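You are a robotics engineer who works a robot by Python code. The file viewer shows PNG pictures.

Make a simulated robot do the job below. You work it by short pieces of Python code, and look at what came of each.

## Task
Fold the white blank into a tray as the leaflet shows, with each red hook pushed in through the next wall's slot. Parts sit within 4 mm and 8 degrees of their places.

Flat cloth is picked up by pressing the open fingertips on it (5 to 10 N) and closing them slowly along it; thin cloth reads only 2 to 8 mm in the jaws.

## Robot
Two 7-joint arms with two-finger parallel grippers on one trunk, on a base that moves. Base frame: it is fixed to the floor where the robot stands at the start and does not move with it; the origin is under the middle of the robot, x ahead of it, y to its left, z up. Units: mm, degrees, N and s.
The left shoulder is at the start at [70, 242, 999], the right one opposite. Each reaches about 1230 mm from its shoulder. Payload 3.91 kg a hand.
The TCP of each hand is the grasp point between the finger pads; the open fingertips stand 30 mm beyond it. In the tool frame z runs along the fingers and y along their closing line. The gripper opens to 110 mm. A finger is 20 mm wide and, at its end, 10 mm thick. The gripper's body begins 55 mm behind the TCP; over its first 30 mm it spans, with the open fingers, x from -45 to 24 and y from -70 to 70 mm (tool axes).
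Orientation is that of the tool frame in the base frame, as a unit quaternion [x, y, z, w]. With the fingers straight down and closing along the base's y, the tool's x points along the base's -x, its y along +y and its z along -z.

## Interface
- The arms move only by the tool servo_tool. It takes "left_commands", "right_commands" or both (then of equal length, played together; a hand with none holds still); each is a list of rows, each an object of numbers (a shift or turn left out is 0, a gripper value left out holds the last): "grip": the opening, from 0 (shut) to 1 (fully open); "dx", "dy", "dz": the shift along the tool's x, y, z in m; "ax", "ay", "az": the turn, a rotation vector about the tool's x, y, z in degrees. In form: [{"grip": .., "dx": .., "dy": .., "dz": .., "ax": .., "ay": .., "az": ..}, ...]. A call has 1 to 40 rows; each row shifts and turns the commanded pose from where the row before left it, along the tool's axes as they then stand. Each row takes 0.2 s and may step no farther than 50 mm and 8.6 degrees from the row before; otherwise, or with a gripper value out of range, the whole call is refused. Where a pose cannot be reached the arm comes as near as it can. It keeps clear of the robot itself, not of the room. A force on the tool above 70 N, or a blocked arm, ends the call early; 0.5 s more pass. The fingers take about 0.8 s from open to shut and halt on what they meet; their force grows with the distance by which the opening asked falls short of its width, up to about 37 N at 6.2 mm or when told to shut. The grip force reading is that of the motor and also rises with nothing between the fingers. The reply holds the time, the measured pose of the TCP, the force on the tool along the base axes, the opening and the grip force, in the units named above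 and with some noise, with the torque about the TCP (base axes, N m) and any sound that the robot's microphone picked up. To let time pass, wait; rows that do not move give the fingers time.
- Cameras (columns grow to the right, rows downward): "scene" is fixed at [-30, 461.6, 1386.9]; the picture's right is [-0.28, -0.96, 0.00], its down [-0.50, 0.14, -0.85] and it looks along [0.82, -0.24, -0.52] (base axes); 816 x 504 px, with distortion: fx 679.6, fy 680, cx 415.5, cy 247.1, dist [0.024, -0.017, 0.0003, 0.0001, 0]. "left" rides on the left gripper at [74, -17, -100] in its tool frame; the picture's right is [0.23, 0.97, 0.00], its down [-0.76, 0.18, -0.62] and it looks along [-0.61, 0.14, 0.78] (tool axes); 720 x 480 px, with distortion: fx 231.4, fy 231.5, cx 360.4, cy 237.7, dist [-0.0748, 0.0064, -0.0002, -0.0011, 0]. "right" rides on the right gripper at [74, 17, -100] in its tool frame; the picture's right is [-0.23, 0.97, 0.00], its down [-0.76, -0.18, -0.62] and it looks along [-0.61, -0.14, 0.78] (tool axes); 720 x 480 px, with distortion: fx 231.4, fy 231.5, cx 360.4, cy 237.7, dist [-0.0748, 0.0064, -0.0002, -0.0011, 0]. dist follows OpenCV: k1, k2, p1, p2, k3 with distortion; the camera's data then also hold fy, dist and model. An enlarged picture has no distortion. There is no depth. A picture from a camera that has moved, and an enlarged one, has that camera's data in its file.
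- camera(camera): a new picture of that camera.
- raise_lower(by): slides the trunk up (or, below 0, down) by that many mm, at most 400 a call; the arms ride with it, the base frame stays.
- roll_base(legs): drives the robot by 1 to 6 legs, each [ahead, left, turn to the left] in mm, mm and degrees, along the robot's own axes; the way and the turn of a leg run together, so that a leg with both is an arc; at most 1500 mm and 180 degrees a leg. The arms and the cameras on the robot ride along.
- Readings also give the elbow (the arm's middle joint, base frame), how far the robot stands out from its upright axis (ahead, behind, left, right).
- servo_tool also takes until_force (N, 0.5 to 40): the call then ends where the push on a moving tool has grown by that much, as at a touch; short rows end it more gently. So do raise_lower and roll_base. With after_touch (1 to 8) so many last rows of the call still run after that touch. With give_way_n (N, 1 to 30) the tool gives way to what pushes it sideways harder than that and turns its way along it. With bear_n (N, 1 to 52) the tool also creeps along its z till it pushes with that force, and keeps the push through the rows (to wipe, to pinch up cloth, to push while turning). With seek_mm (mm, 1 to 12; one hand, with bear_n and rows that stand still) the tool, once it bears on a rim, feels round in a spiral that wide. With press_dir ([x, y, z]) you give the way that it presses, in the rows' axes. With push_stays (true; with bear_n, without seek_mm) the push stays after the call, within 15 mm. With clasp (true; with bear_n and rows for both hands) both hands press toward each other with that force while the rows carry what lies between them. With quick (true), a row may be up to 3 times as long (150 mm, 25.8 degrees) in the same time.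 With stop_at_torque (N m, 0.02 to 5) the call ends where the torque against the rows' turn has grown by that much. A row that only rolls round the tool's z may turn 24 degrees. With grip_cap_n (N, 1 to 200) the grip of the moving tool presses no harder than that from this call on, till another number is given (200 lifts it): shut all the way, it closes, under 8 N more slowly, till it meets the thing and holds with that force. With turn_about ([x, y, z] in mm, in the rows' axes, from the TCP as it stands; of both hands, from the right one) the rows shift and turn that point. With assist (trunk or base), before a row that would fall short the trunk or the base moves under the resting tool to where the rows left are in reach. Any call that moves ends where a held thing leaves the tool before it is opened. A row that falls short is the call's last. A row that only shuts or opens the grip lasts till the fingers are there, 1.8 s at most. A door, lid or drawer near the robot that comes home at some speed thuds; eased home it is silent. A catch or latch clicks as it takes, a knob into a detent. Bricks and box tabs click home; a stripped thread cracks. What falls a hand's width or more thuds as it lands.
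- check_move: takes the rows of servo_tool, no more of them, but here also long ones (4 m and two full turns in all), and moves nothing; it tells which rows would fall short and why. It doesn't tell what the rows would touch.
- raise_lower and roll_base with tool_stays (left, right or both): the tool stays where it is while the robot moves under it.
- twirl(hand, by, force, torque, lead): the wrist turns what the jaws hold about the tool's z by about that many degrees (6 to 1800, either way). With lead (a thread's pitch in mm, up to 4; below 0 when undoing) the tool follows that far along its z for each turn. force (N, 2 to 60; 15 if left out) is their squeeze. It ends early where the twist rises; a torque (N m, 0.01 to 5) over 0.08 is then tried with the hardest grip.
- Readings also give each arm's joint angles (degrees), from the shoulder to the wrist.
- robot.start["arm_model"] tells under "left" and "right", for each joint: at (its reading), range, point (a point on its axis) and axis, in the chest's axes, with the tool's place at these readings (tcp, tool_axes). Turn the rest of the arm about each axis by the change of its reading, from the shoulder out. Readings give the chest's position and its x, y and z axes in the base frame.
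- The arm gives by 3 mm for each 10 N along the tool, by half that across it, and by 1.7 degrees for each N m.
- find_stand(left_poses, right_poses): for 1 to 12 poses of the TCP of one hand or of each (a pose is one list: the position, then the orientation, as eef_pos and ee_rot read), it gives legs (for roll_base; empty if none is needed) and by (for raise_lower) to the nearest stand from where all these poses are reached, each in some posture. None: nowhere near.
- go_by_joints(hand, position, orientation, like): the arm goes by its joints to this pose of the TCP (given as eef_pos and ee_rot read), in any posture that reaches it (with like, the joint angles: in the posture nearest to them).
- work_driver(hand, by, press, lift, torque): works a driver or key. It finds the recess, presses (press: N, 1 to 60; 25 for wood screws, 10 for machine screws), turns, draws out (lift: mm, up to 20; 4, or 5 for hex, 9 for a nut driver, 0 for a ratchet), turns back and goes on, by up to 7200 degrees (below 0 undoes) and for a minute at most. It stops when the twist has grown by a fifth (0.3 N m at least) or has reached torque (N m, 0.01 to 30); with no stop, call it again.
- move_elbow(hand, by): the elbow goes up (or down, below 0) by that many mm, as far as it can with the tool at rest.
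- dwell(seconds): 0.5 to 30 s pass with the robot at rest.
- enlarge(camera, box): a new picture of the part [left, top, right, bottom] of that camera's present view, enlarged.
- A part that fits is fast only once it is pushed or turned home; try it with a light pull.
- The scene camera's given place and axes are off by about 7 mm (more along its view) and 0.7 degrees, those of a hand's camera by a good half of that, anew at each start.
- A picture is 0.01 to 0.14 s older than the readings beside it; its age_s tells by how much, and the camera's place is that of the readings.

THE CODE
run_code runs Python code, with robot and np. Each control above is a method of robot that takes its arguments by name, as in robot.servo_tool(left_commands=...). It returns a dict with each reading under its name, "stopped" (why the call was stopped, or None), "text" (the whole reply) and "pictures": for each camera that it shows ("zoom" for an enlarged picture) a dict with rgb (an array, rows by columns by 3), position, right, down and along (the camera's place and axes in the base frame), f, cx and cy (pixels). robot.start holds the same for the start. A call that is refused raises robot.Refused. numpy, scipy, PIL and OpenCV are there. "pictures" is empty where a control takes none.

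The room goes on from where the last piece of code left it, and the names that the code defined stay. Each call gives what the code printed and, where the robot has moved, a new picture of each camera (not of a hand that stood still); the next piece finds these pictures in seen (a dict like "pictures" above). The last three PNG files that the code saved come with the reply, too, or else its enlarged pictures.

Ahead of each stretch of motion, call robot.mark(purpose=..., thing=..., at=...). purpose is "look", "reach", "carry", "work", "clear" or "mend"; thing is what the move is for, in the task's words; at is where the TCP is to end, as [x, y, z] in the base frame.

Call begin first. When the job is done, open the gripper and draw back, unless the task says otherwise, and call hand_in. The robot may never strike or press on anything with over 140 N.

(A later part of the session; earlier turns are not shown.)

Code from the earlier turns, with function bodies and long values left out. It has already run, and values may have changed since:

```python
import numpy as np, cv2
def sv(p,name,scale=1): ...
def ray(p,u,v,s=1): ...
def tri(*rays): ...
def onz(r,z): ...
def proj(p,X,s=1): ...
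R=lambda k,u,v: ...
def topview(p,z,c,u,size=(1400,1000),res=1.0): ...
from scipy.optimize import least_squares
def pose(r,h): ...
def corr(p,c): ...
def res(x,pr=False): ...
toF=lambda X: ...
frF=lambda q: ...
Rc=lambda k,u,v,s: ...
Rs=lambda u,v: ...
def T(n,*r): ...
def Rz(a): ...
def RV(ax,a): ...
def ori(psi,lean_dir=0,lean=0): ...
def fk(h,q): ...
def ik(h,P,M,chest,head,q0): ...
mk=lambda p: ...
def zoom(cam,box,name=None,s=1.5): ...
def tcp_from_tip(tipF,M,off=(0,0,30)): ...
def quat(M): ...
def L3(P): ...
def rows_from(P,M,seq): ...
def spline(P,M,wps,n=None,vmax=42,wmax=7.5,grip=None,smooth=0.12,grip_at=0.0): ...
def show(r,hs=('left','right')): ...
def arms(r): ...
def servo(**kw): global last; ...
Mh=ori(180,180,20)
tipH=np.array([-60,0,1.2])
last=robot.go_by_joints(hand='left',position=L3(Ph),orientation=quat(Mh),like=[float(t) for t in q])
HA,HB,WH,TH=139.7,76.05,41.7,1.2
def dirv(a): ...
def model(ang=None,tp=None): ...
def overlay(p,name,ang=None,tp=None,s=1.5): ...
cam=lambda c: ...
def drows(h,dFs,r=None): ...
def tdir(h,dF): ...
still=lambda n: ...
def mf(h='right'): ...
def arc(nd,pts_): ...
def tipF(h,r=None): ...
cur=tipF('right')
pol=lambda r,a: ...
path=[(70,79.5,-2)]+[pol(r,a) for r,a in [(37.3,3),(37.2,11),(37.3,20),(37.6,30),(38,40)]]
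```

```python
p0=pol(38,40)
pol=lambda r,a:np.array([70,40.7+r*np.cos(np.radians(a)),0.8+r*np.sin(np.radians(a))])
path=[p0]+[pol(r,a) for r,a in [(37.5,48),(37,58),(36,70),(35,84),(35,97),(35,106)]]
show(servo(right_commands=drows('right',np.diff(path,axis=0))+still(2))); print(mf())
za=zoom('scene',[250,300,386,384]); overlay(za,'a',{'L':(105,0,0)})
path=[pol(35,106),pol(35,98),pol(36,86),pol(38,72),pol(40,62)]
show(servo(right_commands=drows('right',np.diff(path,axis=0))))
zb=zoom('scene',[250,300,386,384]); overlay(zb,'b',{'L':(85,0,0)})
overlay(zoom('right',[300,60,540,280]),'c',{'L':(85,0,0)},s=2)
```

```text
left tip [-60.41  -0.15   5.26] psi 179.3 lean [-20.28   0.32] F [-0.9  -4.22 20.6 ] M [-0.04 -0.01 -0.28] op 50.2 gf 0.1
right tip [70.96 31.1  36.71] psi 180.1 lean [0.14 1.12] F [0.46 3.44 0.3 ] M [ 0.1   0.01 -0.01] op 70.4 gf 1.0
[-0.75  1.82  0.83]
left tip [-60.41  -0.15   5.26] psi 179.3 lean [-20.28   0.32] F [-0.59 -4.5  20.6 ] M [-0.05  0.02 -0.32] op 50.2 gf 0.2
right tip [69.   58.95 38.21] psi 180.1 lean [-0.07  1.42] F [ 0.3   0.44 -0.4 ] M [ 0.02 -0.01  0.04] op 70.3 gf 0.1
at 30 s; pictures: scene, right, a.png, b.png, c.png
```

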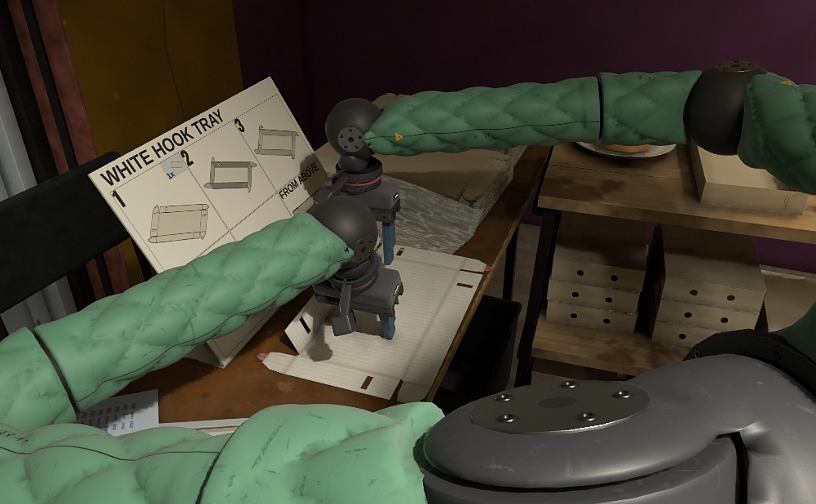

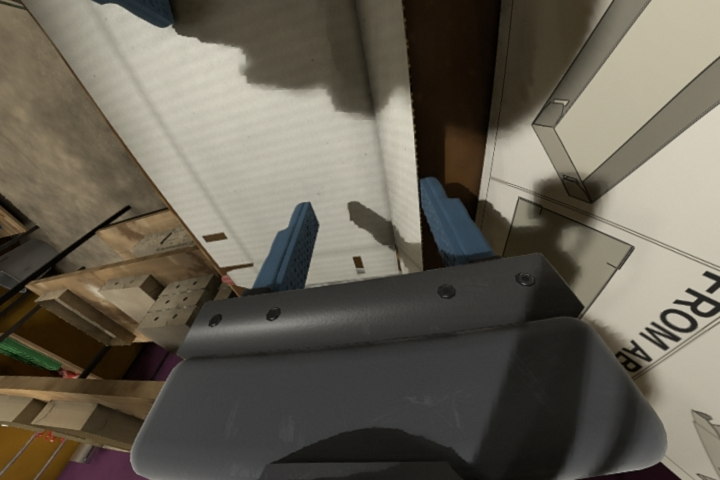

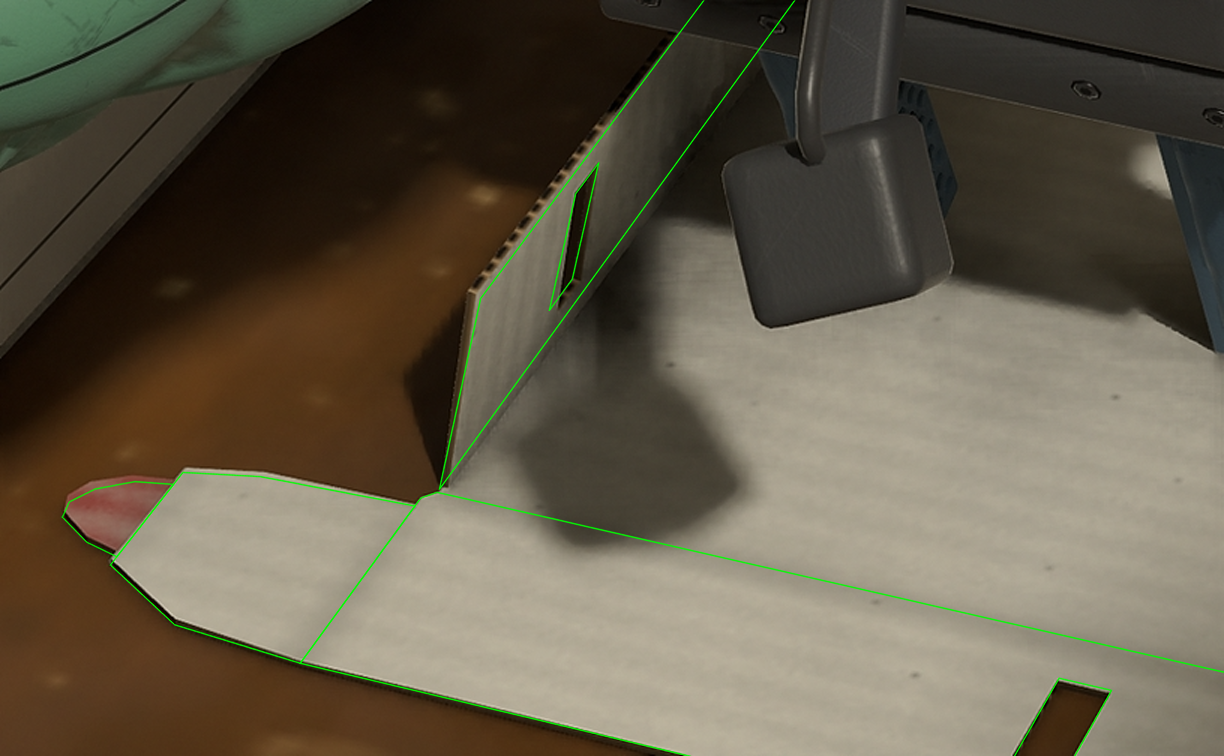

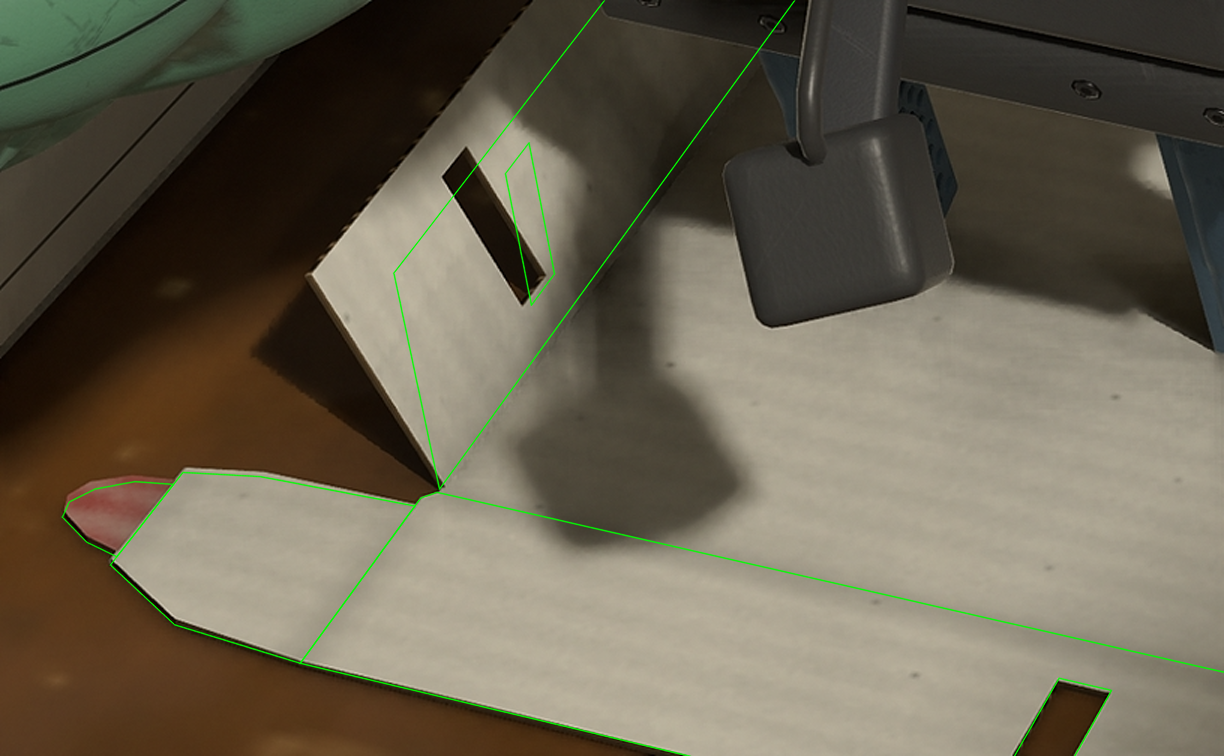

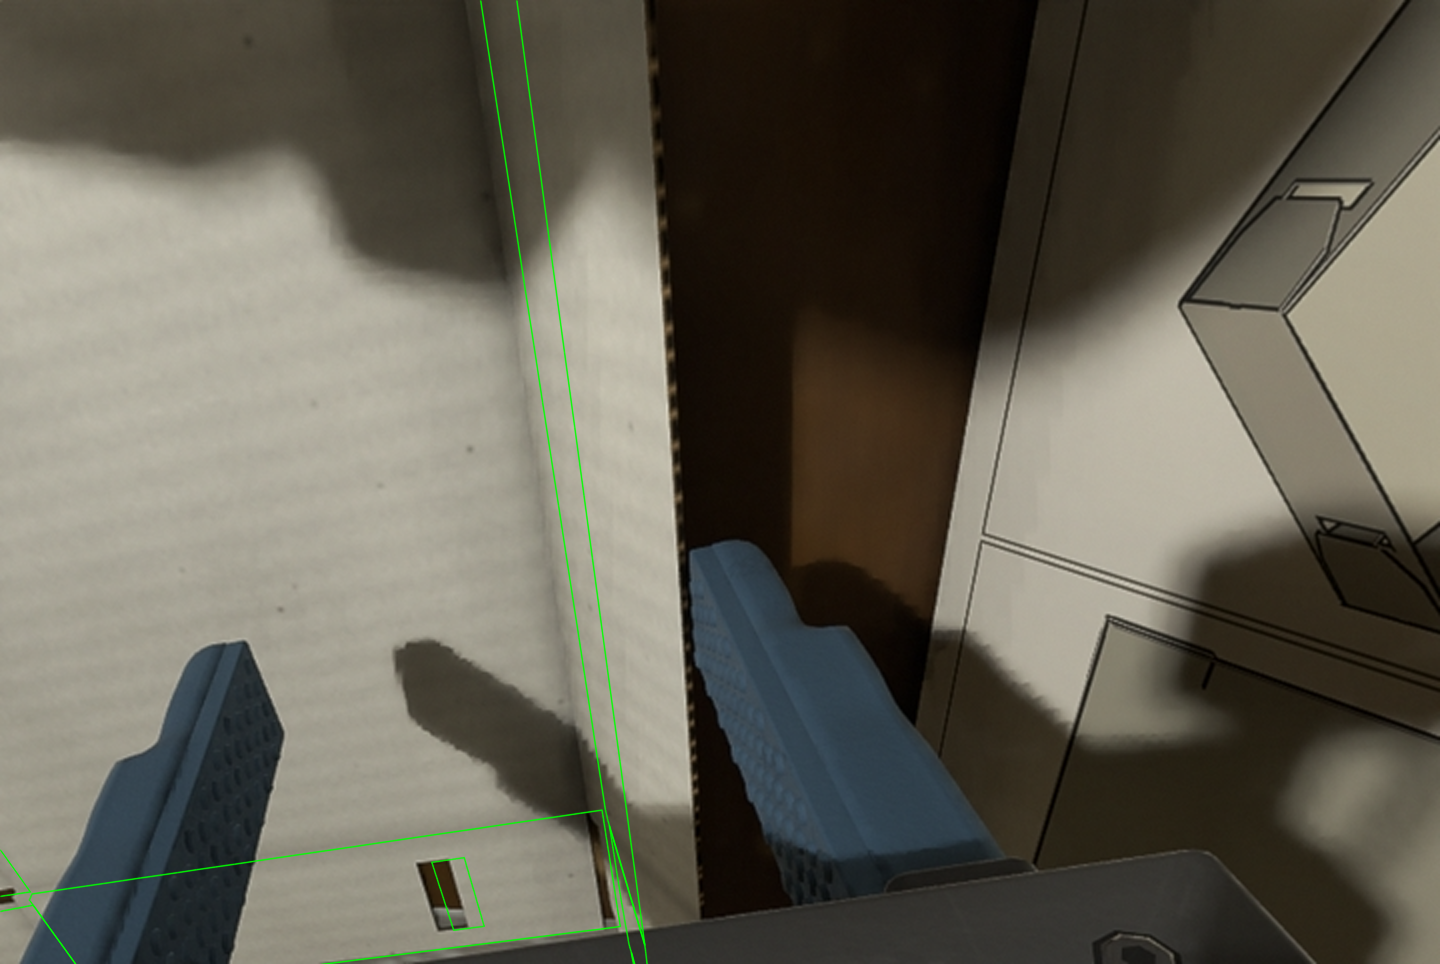

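```python
path=[pol(40,62),pol(37,76),pol(35,95),pol(34,112),pol(34,126),pol(34,136)]
show(servo(right_commands=drows('right',np.diff(path,axis=0))+still(2))); print(mf())
za=zoom('scene',[250,300,386,384]); overlay(za,'a',{'L':(133,0,0)})
path=[pol(34,136),pol(34,124),pol(34,108),pol(35,90),pol(37,76)]
show(servo(right_commands=drows('right',np.diff(path,axis=0))))
zb=zoom('scene',[250,300,386,384]); overlay(zb,'b',{'L':(85,0,0)})
overlay(zoom('right',[300,60,540,280]),'c',{'L':(85,0,0)},s=2)
```

```text
left tip [-60.4   -0.13   5.26] psi 179.5 lean [-20.3    0.28] F [-1.51 -4.75 20.3 ] M [-0.04 -0.03 -0.2 ] op 50.2 gf 0.0
right tip [67.58 17.17 26.8 ] psi 179.9 lean [-0.05  0.94] F [0.62 5.36 4.8 ] M [ 0.27 -0.04 -0.04] op 71.0 gf 2.0
[0.55 4.98 4.28]
left tip [-60.32  -0.08   5.26] psi 179.5 lean [-20.3    0.28] F [-0.76 -3.53 21.1 ] M [-0.03  0.03 -0.28] op 50.2 gf 0.1
right tip [68.1  49.9  37.11] psi 180.1 lean [0.18 1.37] F [-0.59  1.05  0.1 ] M [ 0.03 -0.02 -0.02] op 70.1 gf 0.1
at 33 s; pictures: scene, right, a.png, b.png, c.png
```

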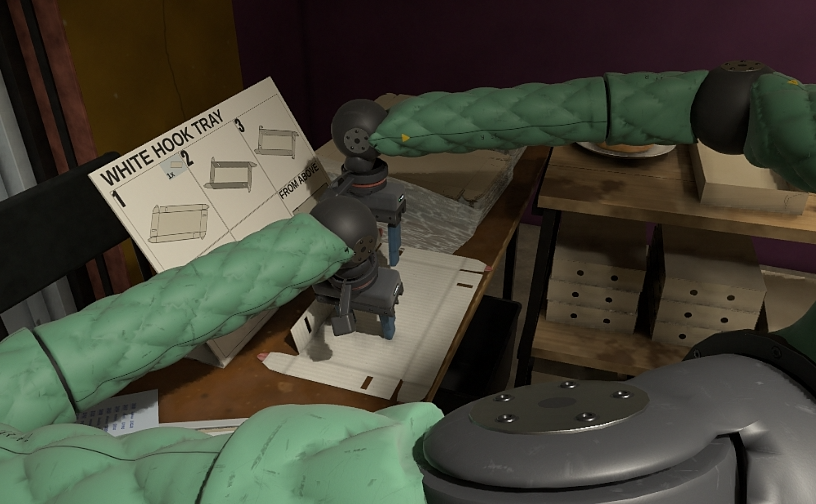

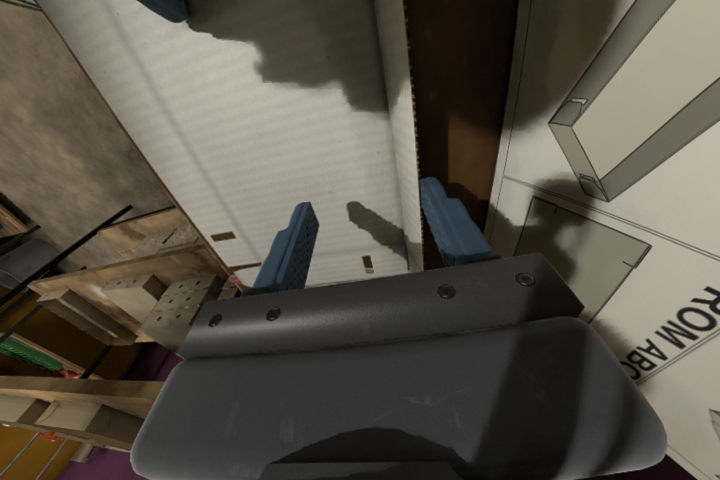

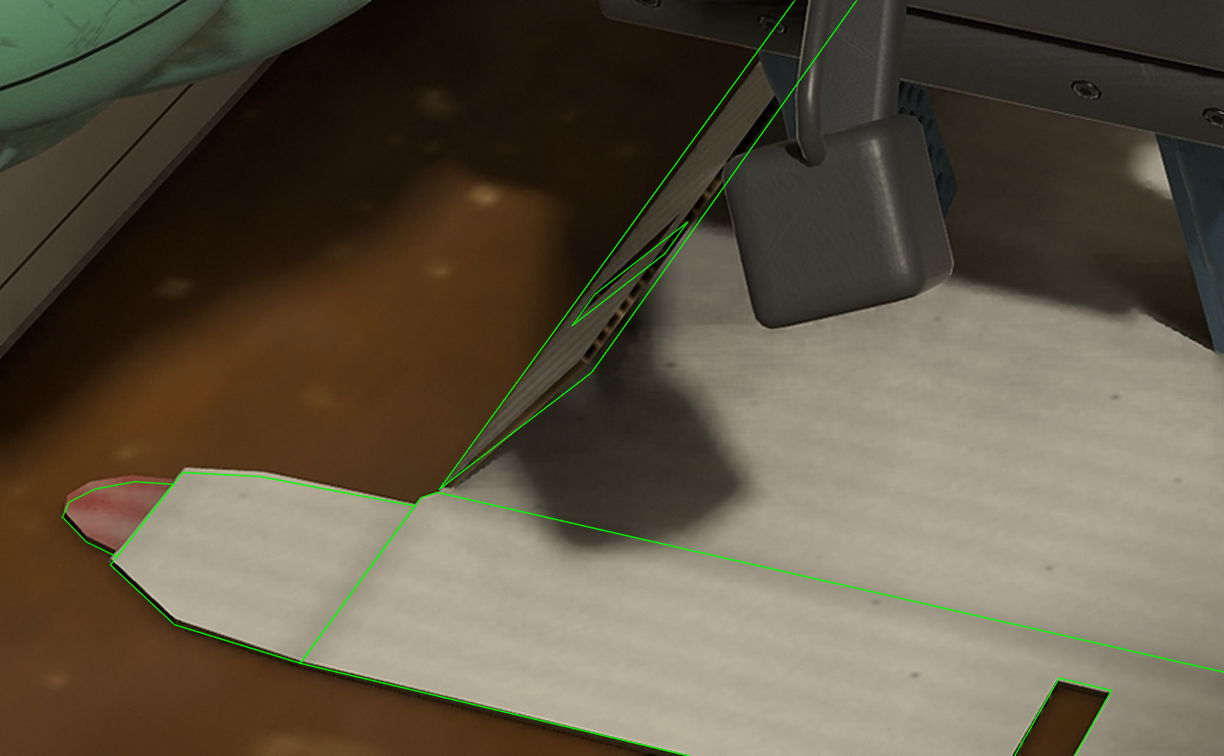

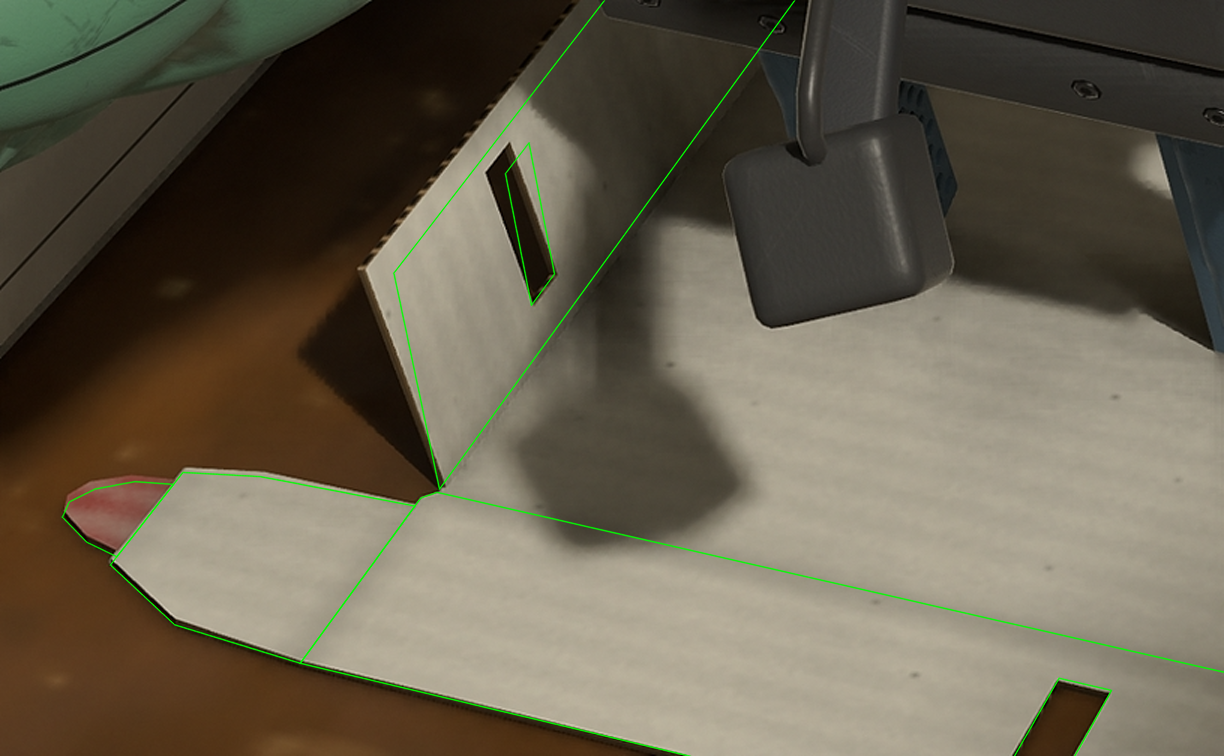

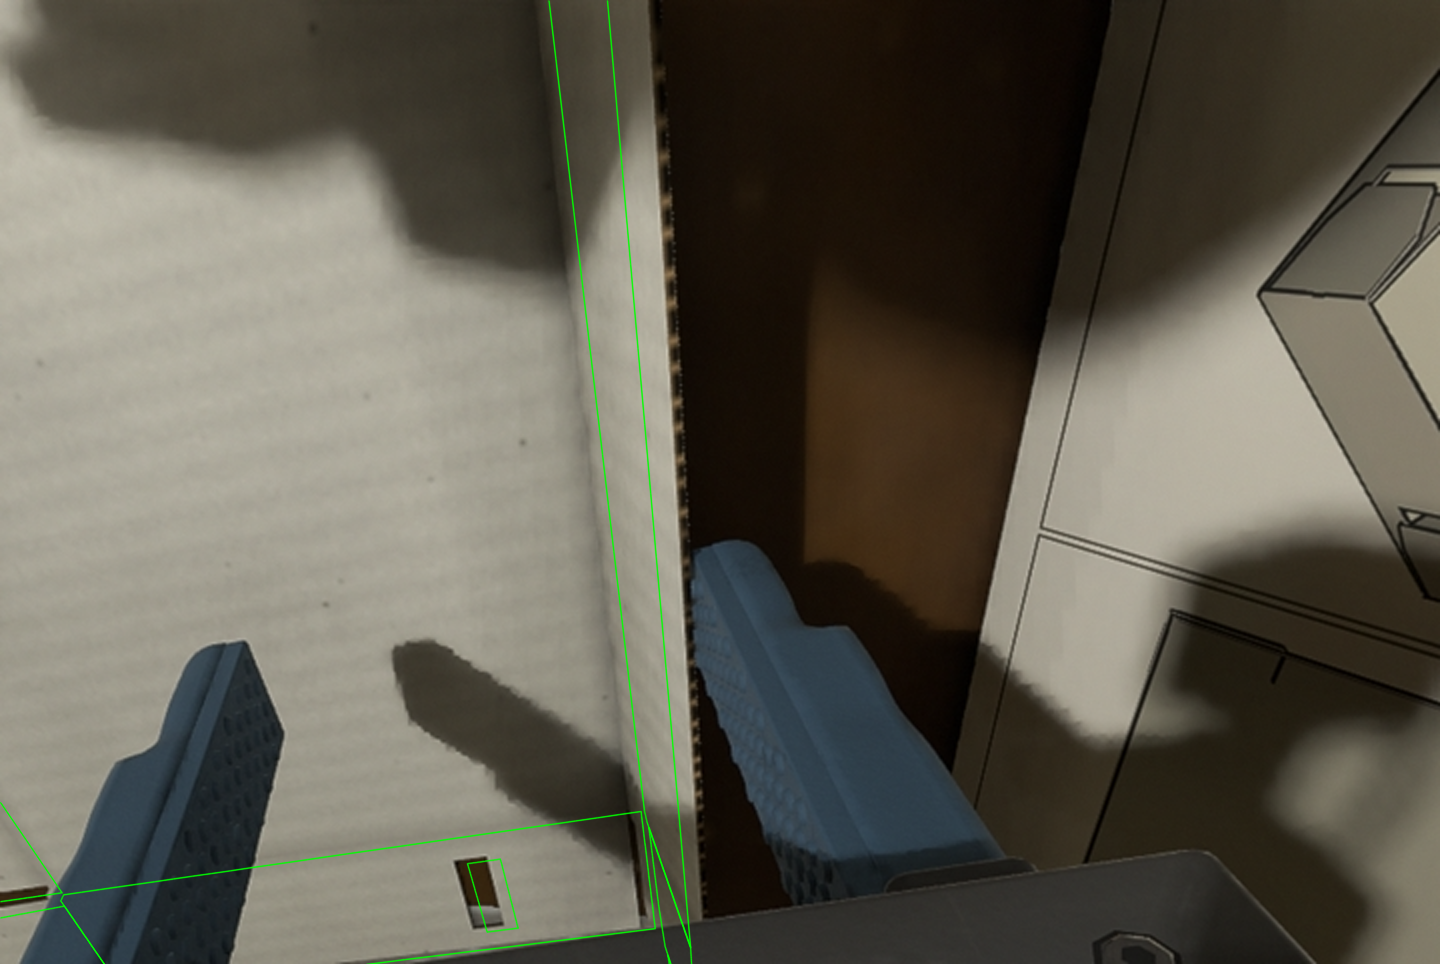

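```python
path=[pol(37,76),pol(38,68),pol(39,60),pol(39.5,54)]
show(servo(right_commands=drows('right',np.diff(path,axis=0))+still(3))); print(mf())
zb=zoom('scene',[250,300,386,384]); overlay(zb,'b',{'L':(70,0,0)})
overlay(zoom('right',[300,60,540,280]),'c',{'L':(70,0,0)},s=2)
```

```text
left tip [-60.37   0.01   5.26] psi 179.5 lean [-20.3    0.28] F [-0.29 -3.69 20.  ] M [-0.06  0.01 -0.15] op 50.2 gf 0.1
right tip [69.65 62.9  33.61] psi 180.1 lean [0.04 1.45] F [0.47 0.56 0.1 ] M [-0.02 -0.02 -0.01] op 70.0 gf 0.0
[ 0.08 -0.17 -0.09]
at 34 s; pictures: scene, right, b.png, c.png
```

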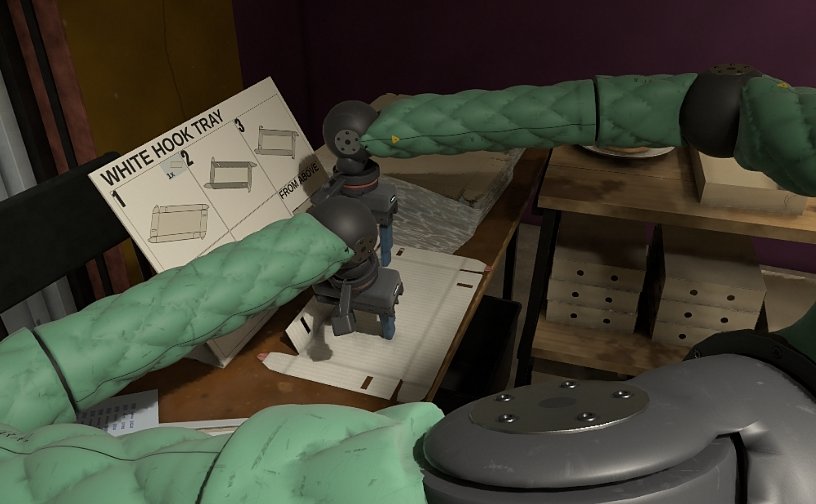

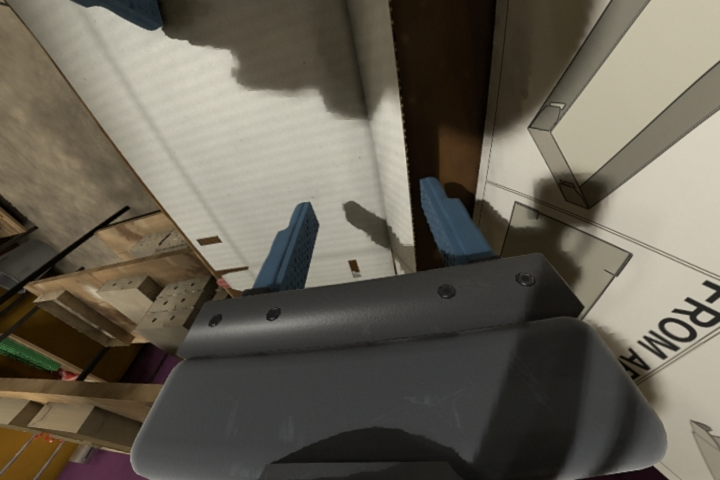

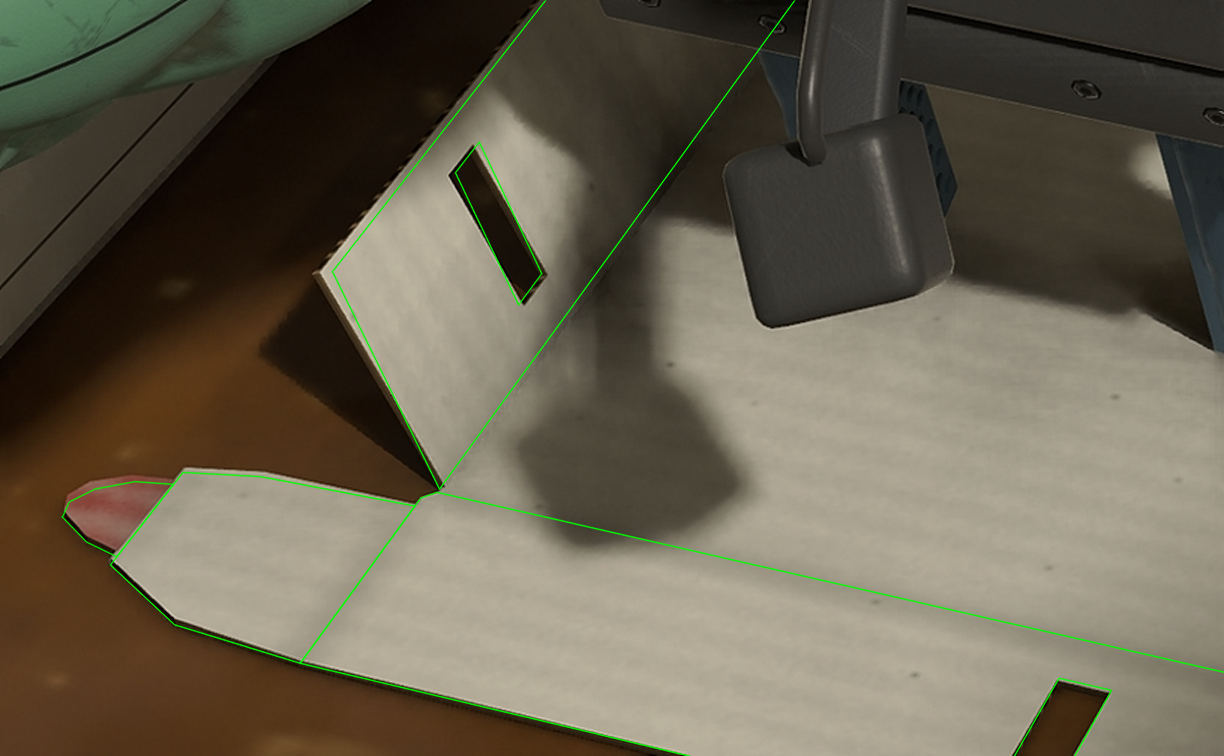

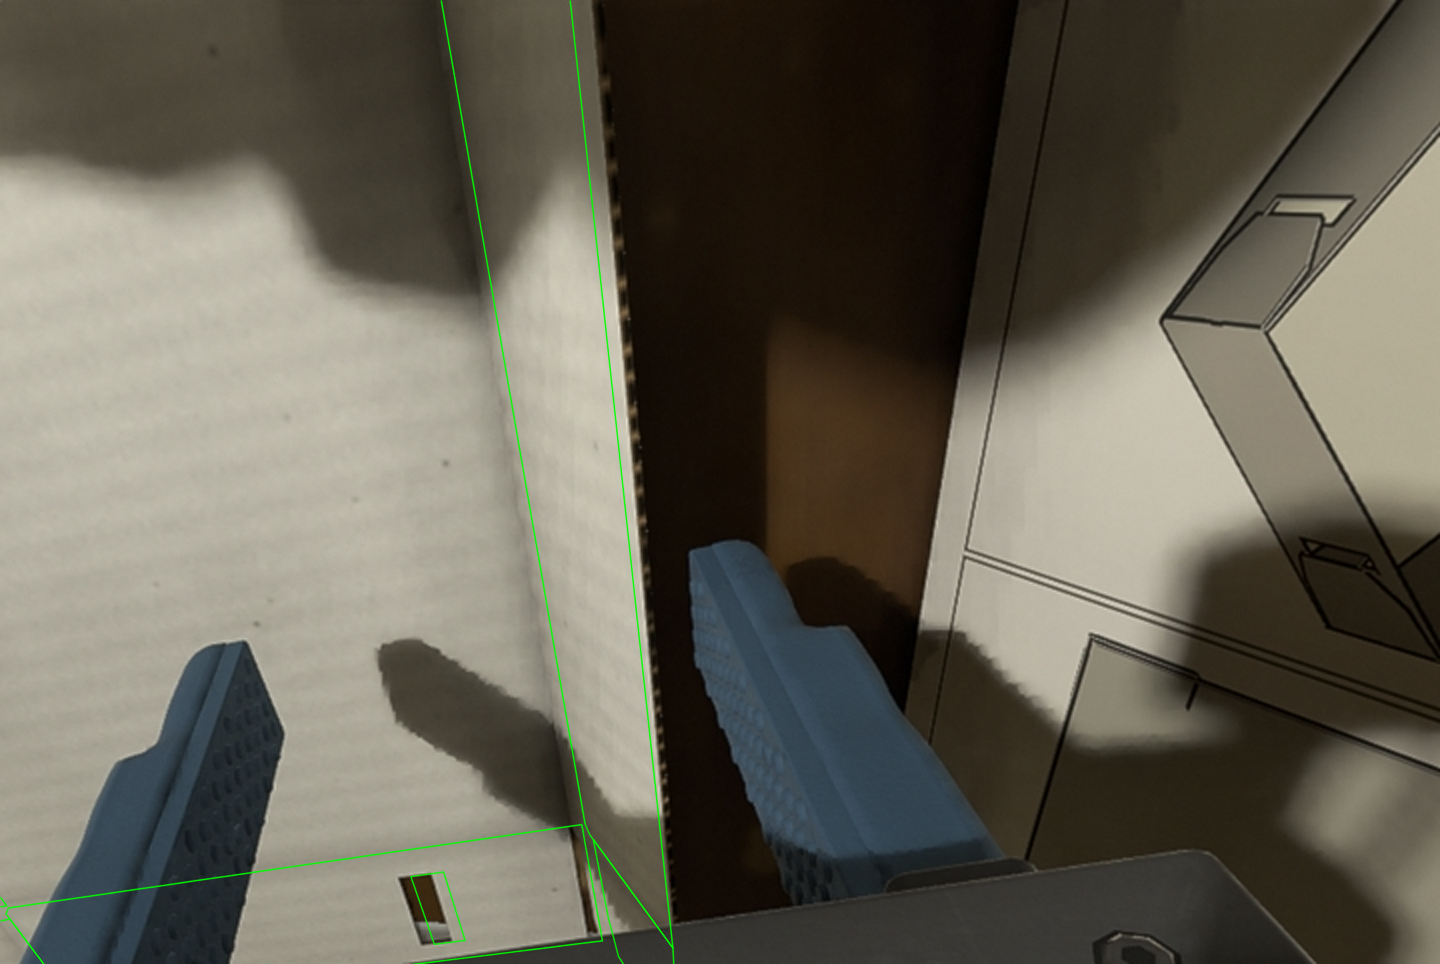

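```python
ANG={'L':[66,0,0],'F':[0,0,0],'R':[0,0,0],'N':[0,0,0]}
def go(h,wps,grip=None,n=None,extra=0,**kw):
    s=spline(*pose(last,h),wps,n=n,grip=grip,**kw); rr=rows_from(*pose(last,h),s)+still(extra)
    t=robot.check_move(**{h+'_commands':rr})['text']
    if 'every row is in reach' not in t: print(t); raise Exception('reach')
    return servo(**{h+'_commands':rr})
Mw=ori(90,0,1.1); OP=110
Pw=tcp_from_tip([-30+HA+WH+4,-35,14],Mw,(0,OP/2,30))
robot.mark(purpose='reach',thing='white blank, far wall edge',at=L3(Pw-[0,0,14]))
show(go('right',[(frF([72,58,88]),ori(172)),(frF([92,-25,88]),ori(110)),(Pw,Mw)],grip=OP,grip_at=0.3,wmax=8,smooth=0.08))
robot.mark(purpose='carry',thing='slide the white blank clear of the leaflet',at=L3(tcp_from_tip(tipH+[-30,-35,0],Mh)))
w=np.array([.05,.13,.21,.22,.21,.13,.05])
show(servo(left_commands=drows('left',[np.array([-30,-34,0])*k for k in w])+still(2),bear_n=18,press_dir=tdir('left',(0,0,-1)),push_stays=True)); arms(last)
TP=np.array([-30,-35,0,0.])
za=zoom('scene',[250,235,530,410]); overlay(za,'a',ANG,s=2)
zb=cam('right'); overlay(zb,'b',ANG,s=2)
zc=cam('left'); overlay(zc,'c',ANG,s=2)
```

```text
left tip [-60.37   0.01   5.26] psi 179.5 lean [-20.3    0.28] F [-0.52 -3.   20.7 ] M [-0.07 -0.02 -0.17] op 50.2 gf 0.0
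right tip [ 99.7  -33.35  15.3 ] psi 89.8 lean [0.98 0.13] F [0.39 0.14 0.2 ] M [ 0.03 -0.01  0.01] op 109.8 gf 0.1
left tip [-89.99 -31.39   4.82] psi 180.1 lean [-20.6   -0.02] F [ 4.39  5.48 17.8 ] M [ 0.04 -0.19  0.07] op 50.2 gf 0.1
right tip [ 99.59 -33.18  15.  ] psi 89.9 lean [0.98 0.13] F [ 0.8   0.42 -0.8 ] M [-0.01  0.01 -0.01] op 109.8 gf 0.1
left [57.8, 58.2, -71.1, 127.2, 59.8, -75.2, 33.1] elbow [-614.  196.  206.]
right [84.9, 16.4, -95.7, 85.7, -93.9, 82.0, 13.7] elbow [ 178. -530.  313.]
chest [64.5, 102.3, 1122.9]
at 39 s; pictures: scene, right, left, a.png, b.png, c.png
```

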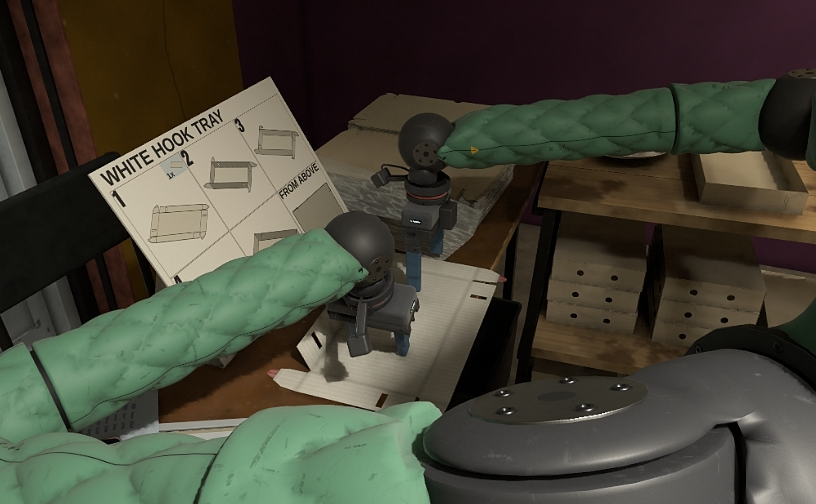

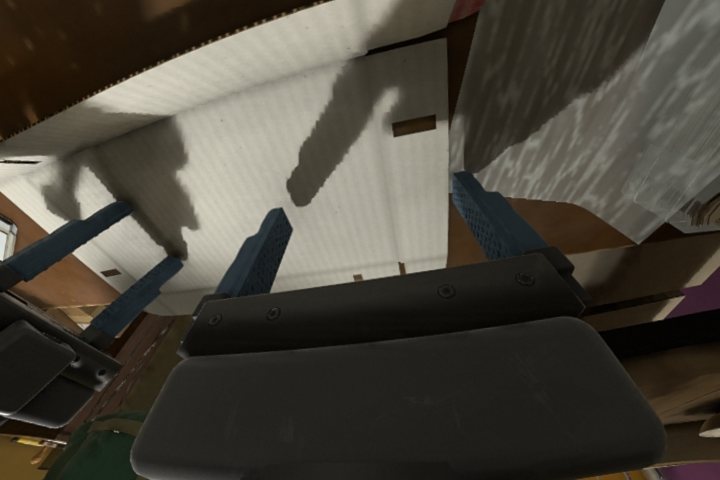

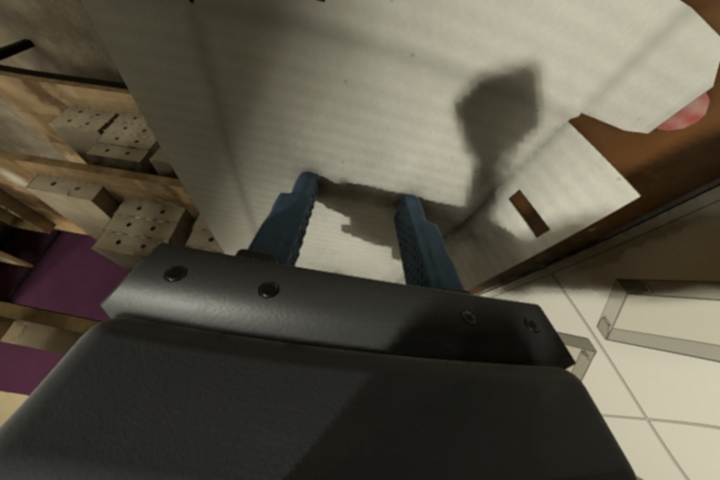

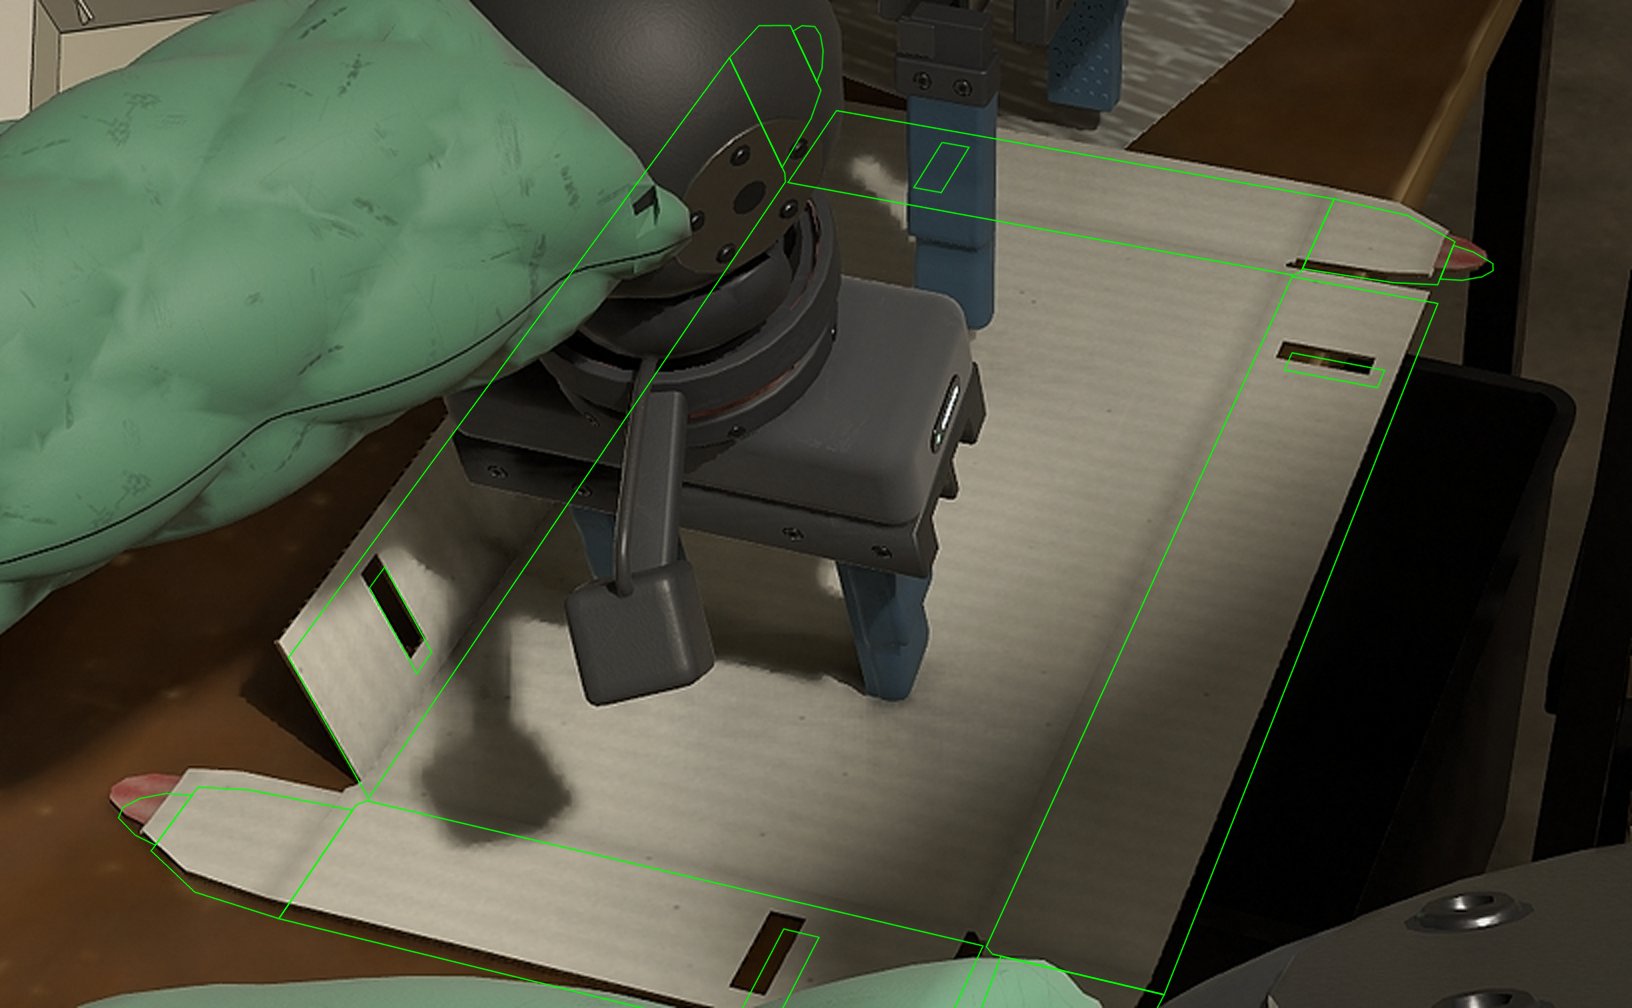

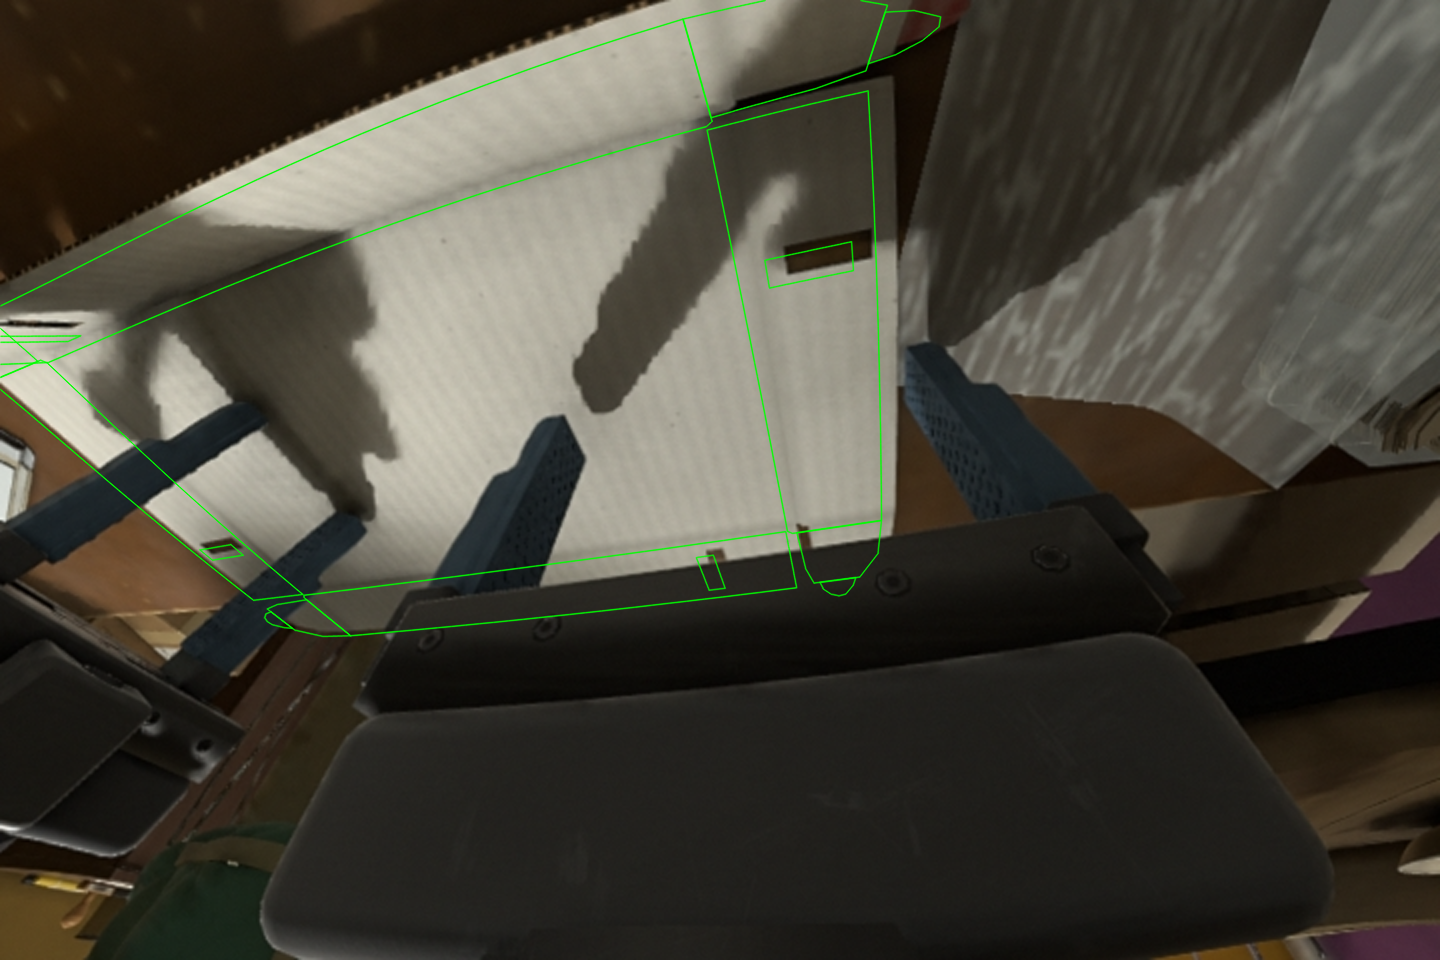

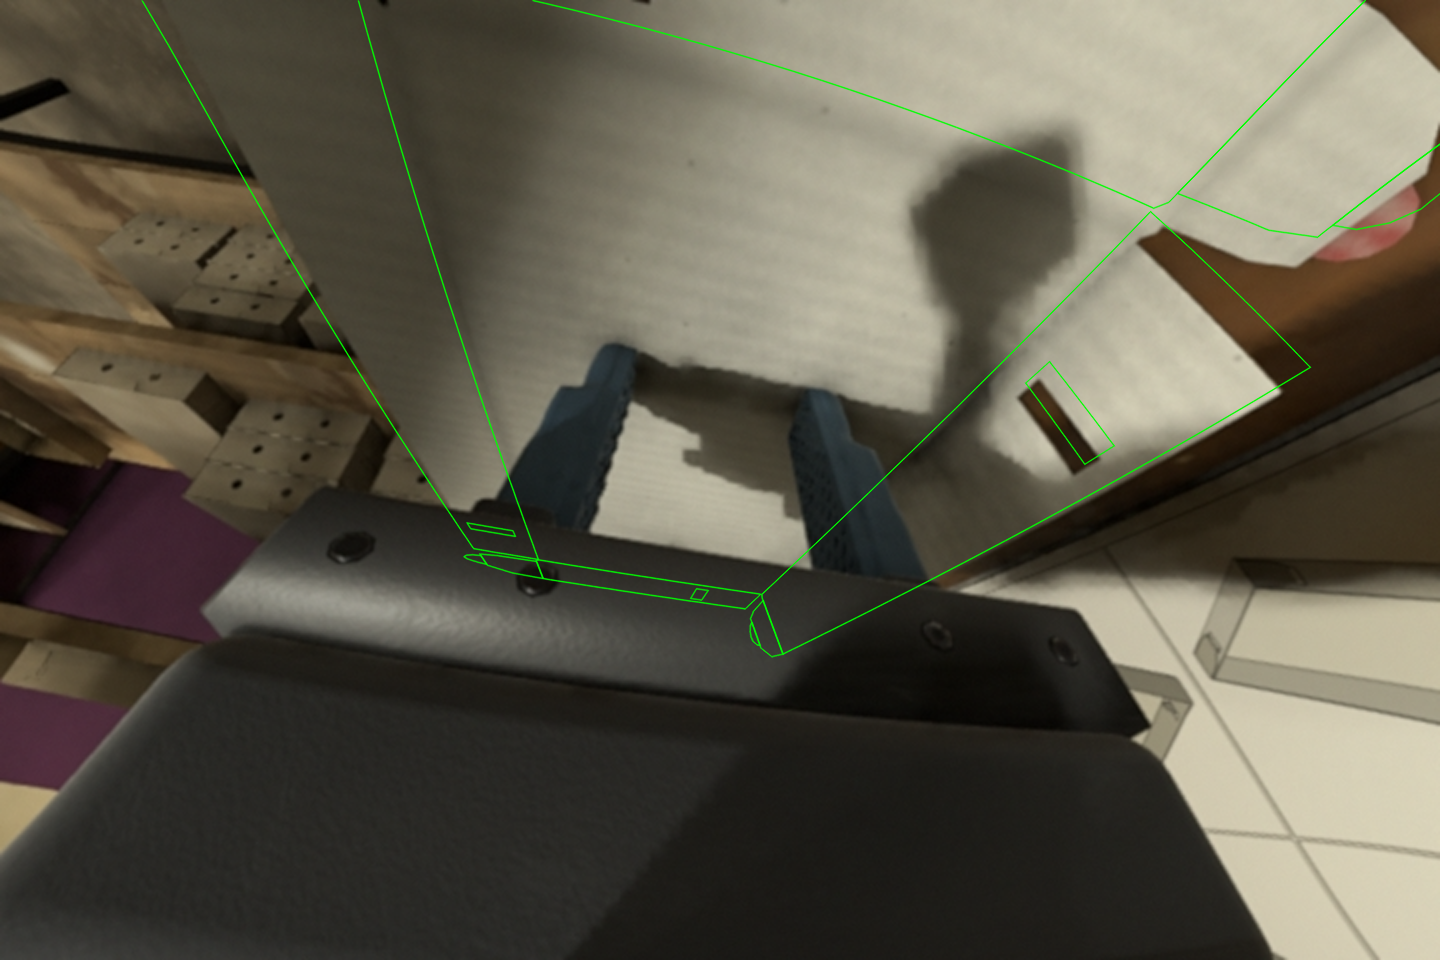

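```python
def fit(obs,free,store=True):
    "obs: (picture,scale,key,index,(px,py)); free: names such as 'u','v','yaw','L0','F2'"
    global TP,ANG
    idx={'u':0,'v':1,'z':2,'yaw':3}
    def unpack(x):
        tp=TP.copy();ang={k:list(v) for k,v in ANG.items()}
        for n,val in zip(free,x):
            if n in idx: tp[idx[n]]=val
            else: ang[n[0]][int(n[1])]=val
        return tp,ang
    def f(x):
        tp,ang=unpack(x);m=model(ang,tp);o=[]
        for p,s,k,i,px in obs:
            X=frF(m[k][i]);d=(X-p['position'])@p['along']
            o+=list((proj(p,X,s)[0]-px)/s/p['f']*d)
        return np.array(o)
    s=least_squares(f,[TP[idx[n]] if n in idx else ANG[n[0]][int(n[1])] for n in free])
    print(dict(zip(free,np.round(s.x,2).tolist())),'res',np.round(s.fun,1))
    if store: TP,ANG=unpack(s.x)
fit([(za,2,'Rs',0,(1283,341)),(za,2,'Rs',2,(1369,375)),(za,2,'Ns',3,(770,911)),(za,2,'Ns',0,(806,919)),(za,2,'Ne',2,(190,769)),(za,2,'L',1,(281,642)),(za,2,'R',1,(1429,292))],['u','v','yaw','L0'])
fit([(zb,2,'Fs',0,(783,246)),(zb,2,'Fs',2,(872,257)),(zb,2,'F',1,(893,76))],['u','v'],False)
ue=TP[0]+HA+WH-55   # tip-centre u where the pad meets the edge
cur=tipF('right'); print(ue,cur)
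vv=cur[1]
path=[cur,(ue+3,vv,10),(ue+3,vv,4),(ue+3,vv,1),(ue+2.5,vv,-0.3),(ue+0.5,vv,-0.6),(ue-1.5,vv,-0.6),(ue-3,vv,-0.6)]
show(servo(right_commands=drows('right',np.diff(path,axis=0))+still(2))); print(mf())
zoom('right',[400,130,520,210],'a',2);
```

```text
{'u': -25.44, 'v': -31.1, 'yaw': -0.22, 'L0': 66.1} res [-0.   0.1 -0.3  0.3  0.3 -0.   0.1  0.   0.1 -0.  -0.1 -0.5 -0.1  0.2]
{'u': -24.08, 'v': -31.92} res [ 0.1  0.2  0.2  0.3 -0.3 -0.5]
100.95587978342155 [ 99.59 -33.18  15.  ]
left tip [-89.57 -31.22   4.01] psi 180.0 lean [-20.53  -0.24] F [ 2.7   4.59 18.5 ] M [ 0.07 -0.06  0.1 ] op 50.5 gf 0.1
right tip [ 99.76 -34.85   0.1 ] psi 89.7 lean [0.72 0.13] F [4.66 0.24 1.5 ] M [ 0.01 -0.15 -0.03] op 109.8 gf 0.3
[ 5.35 -0.52  1.21]
at 41 s; pictures: scene, right, a.png
```

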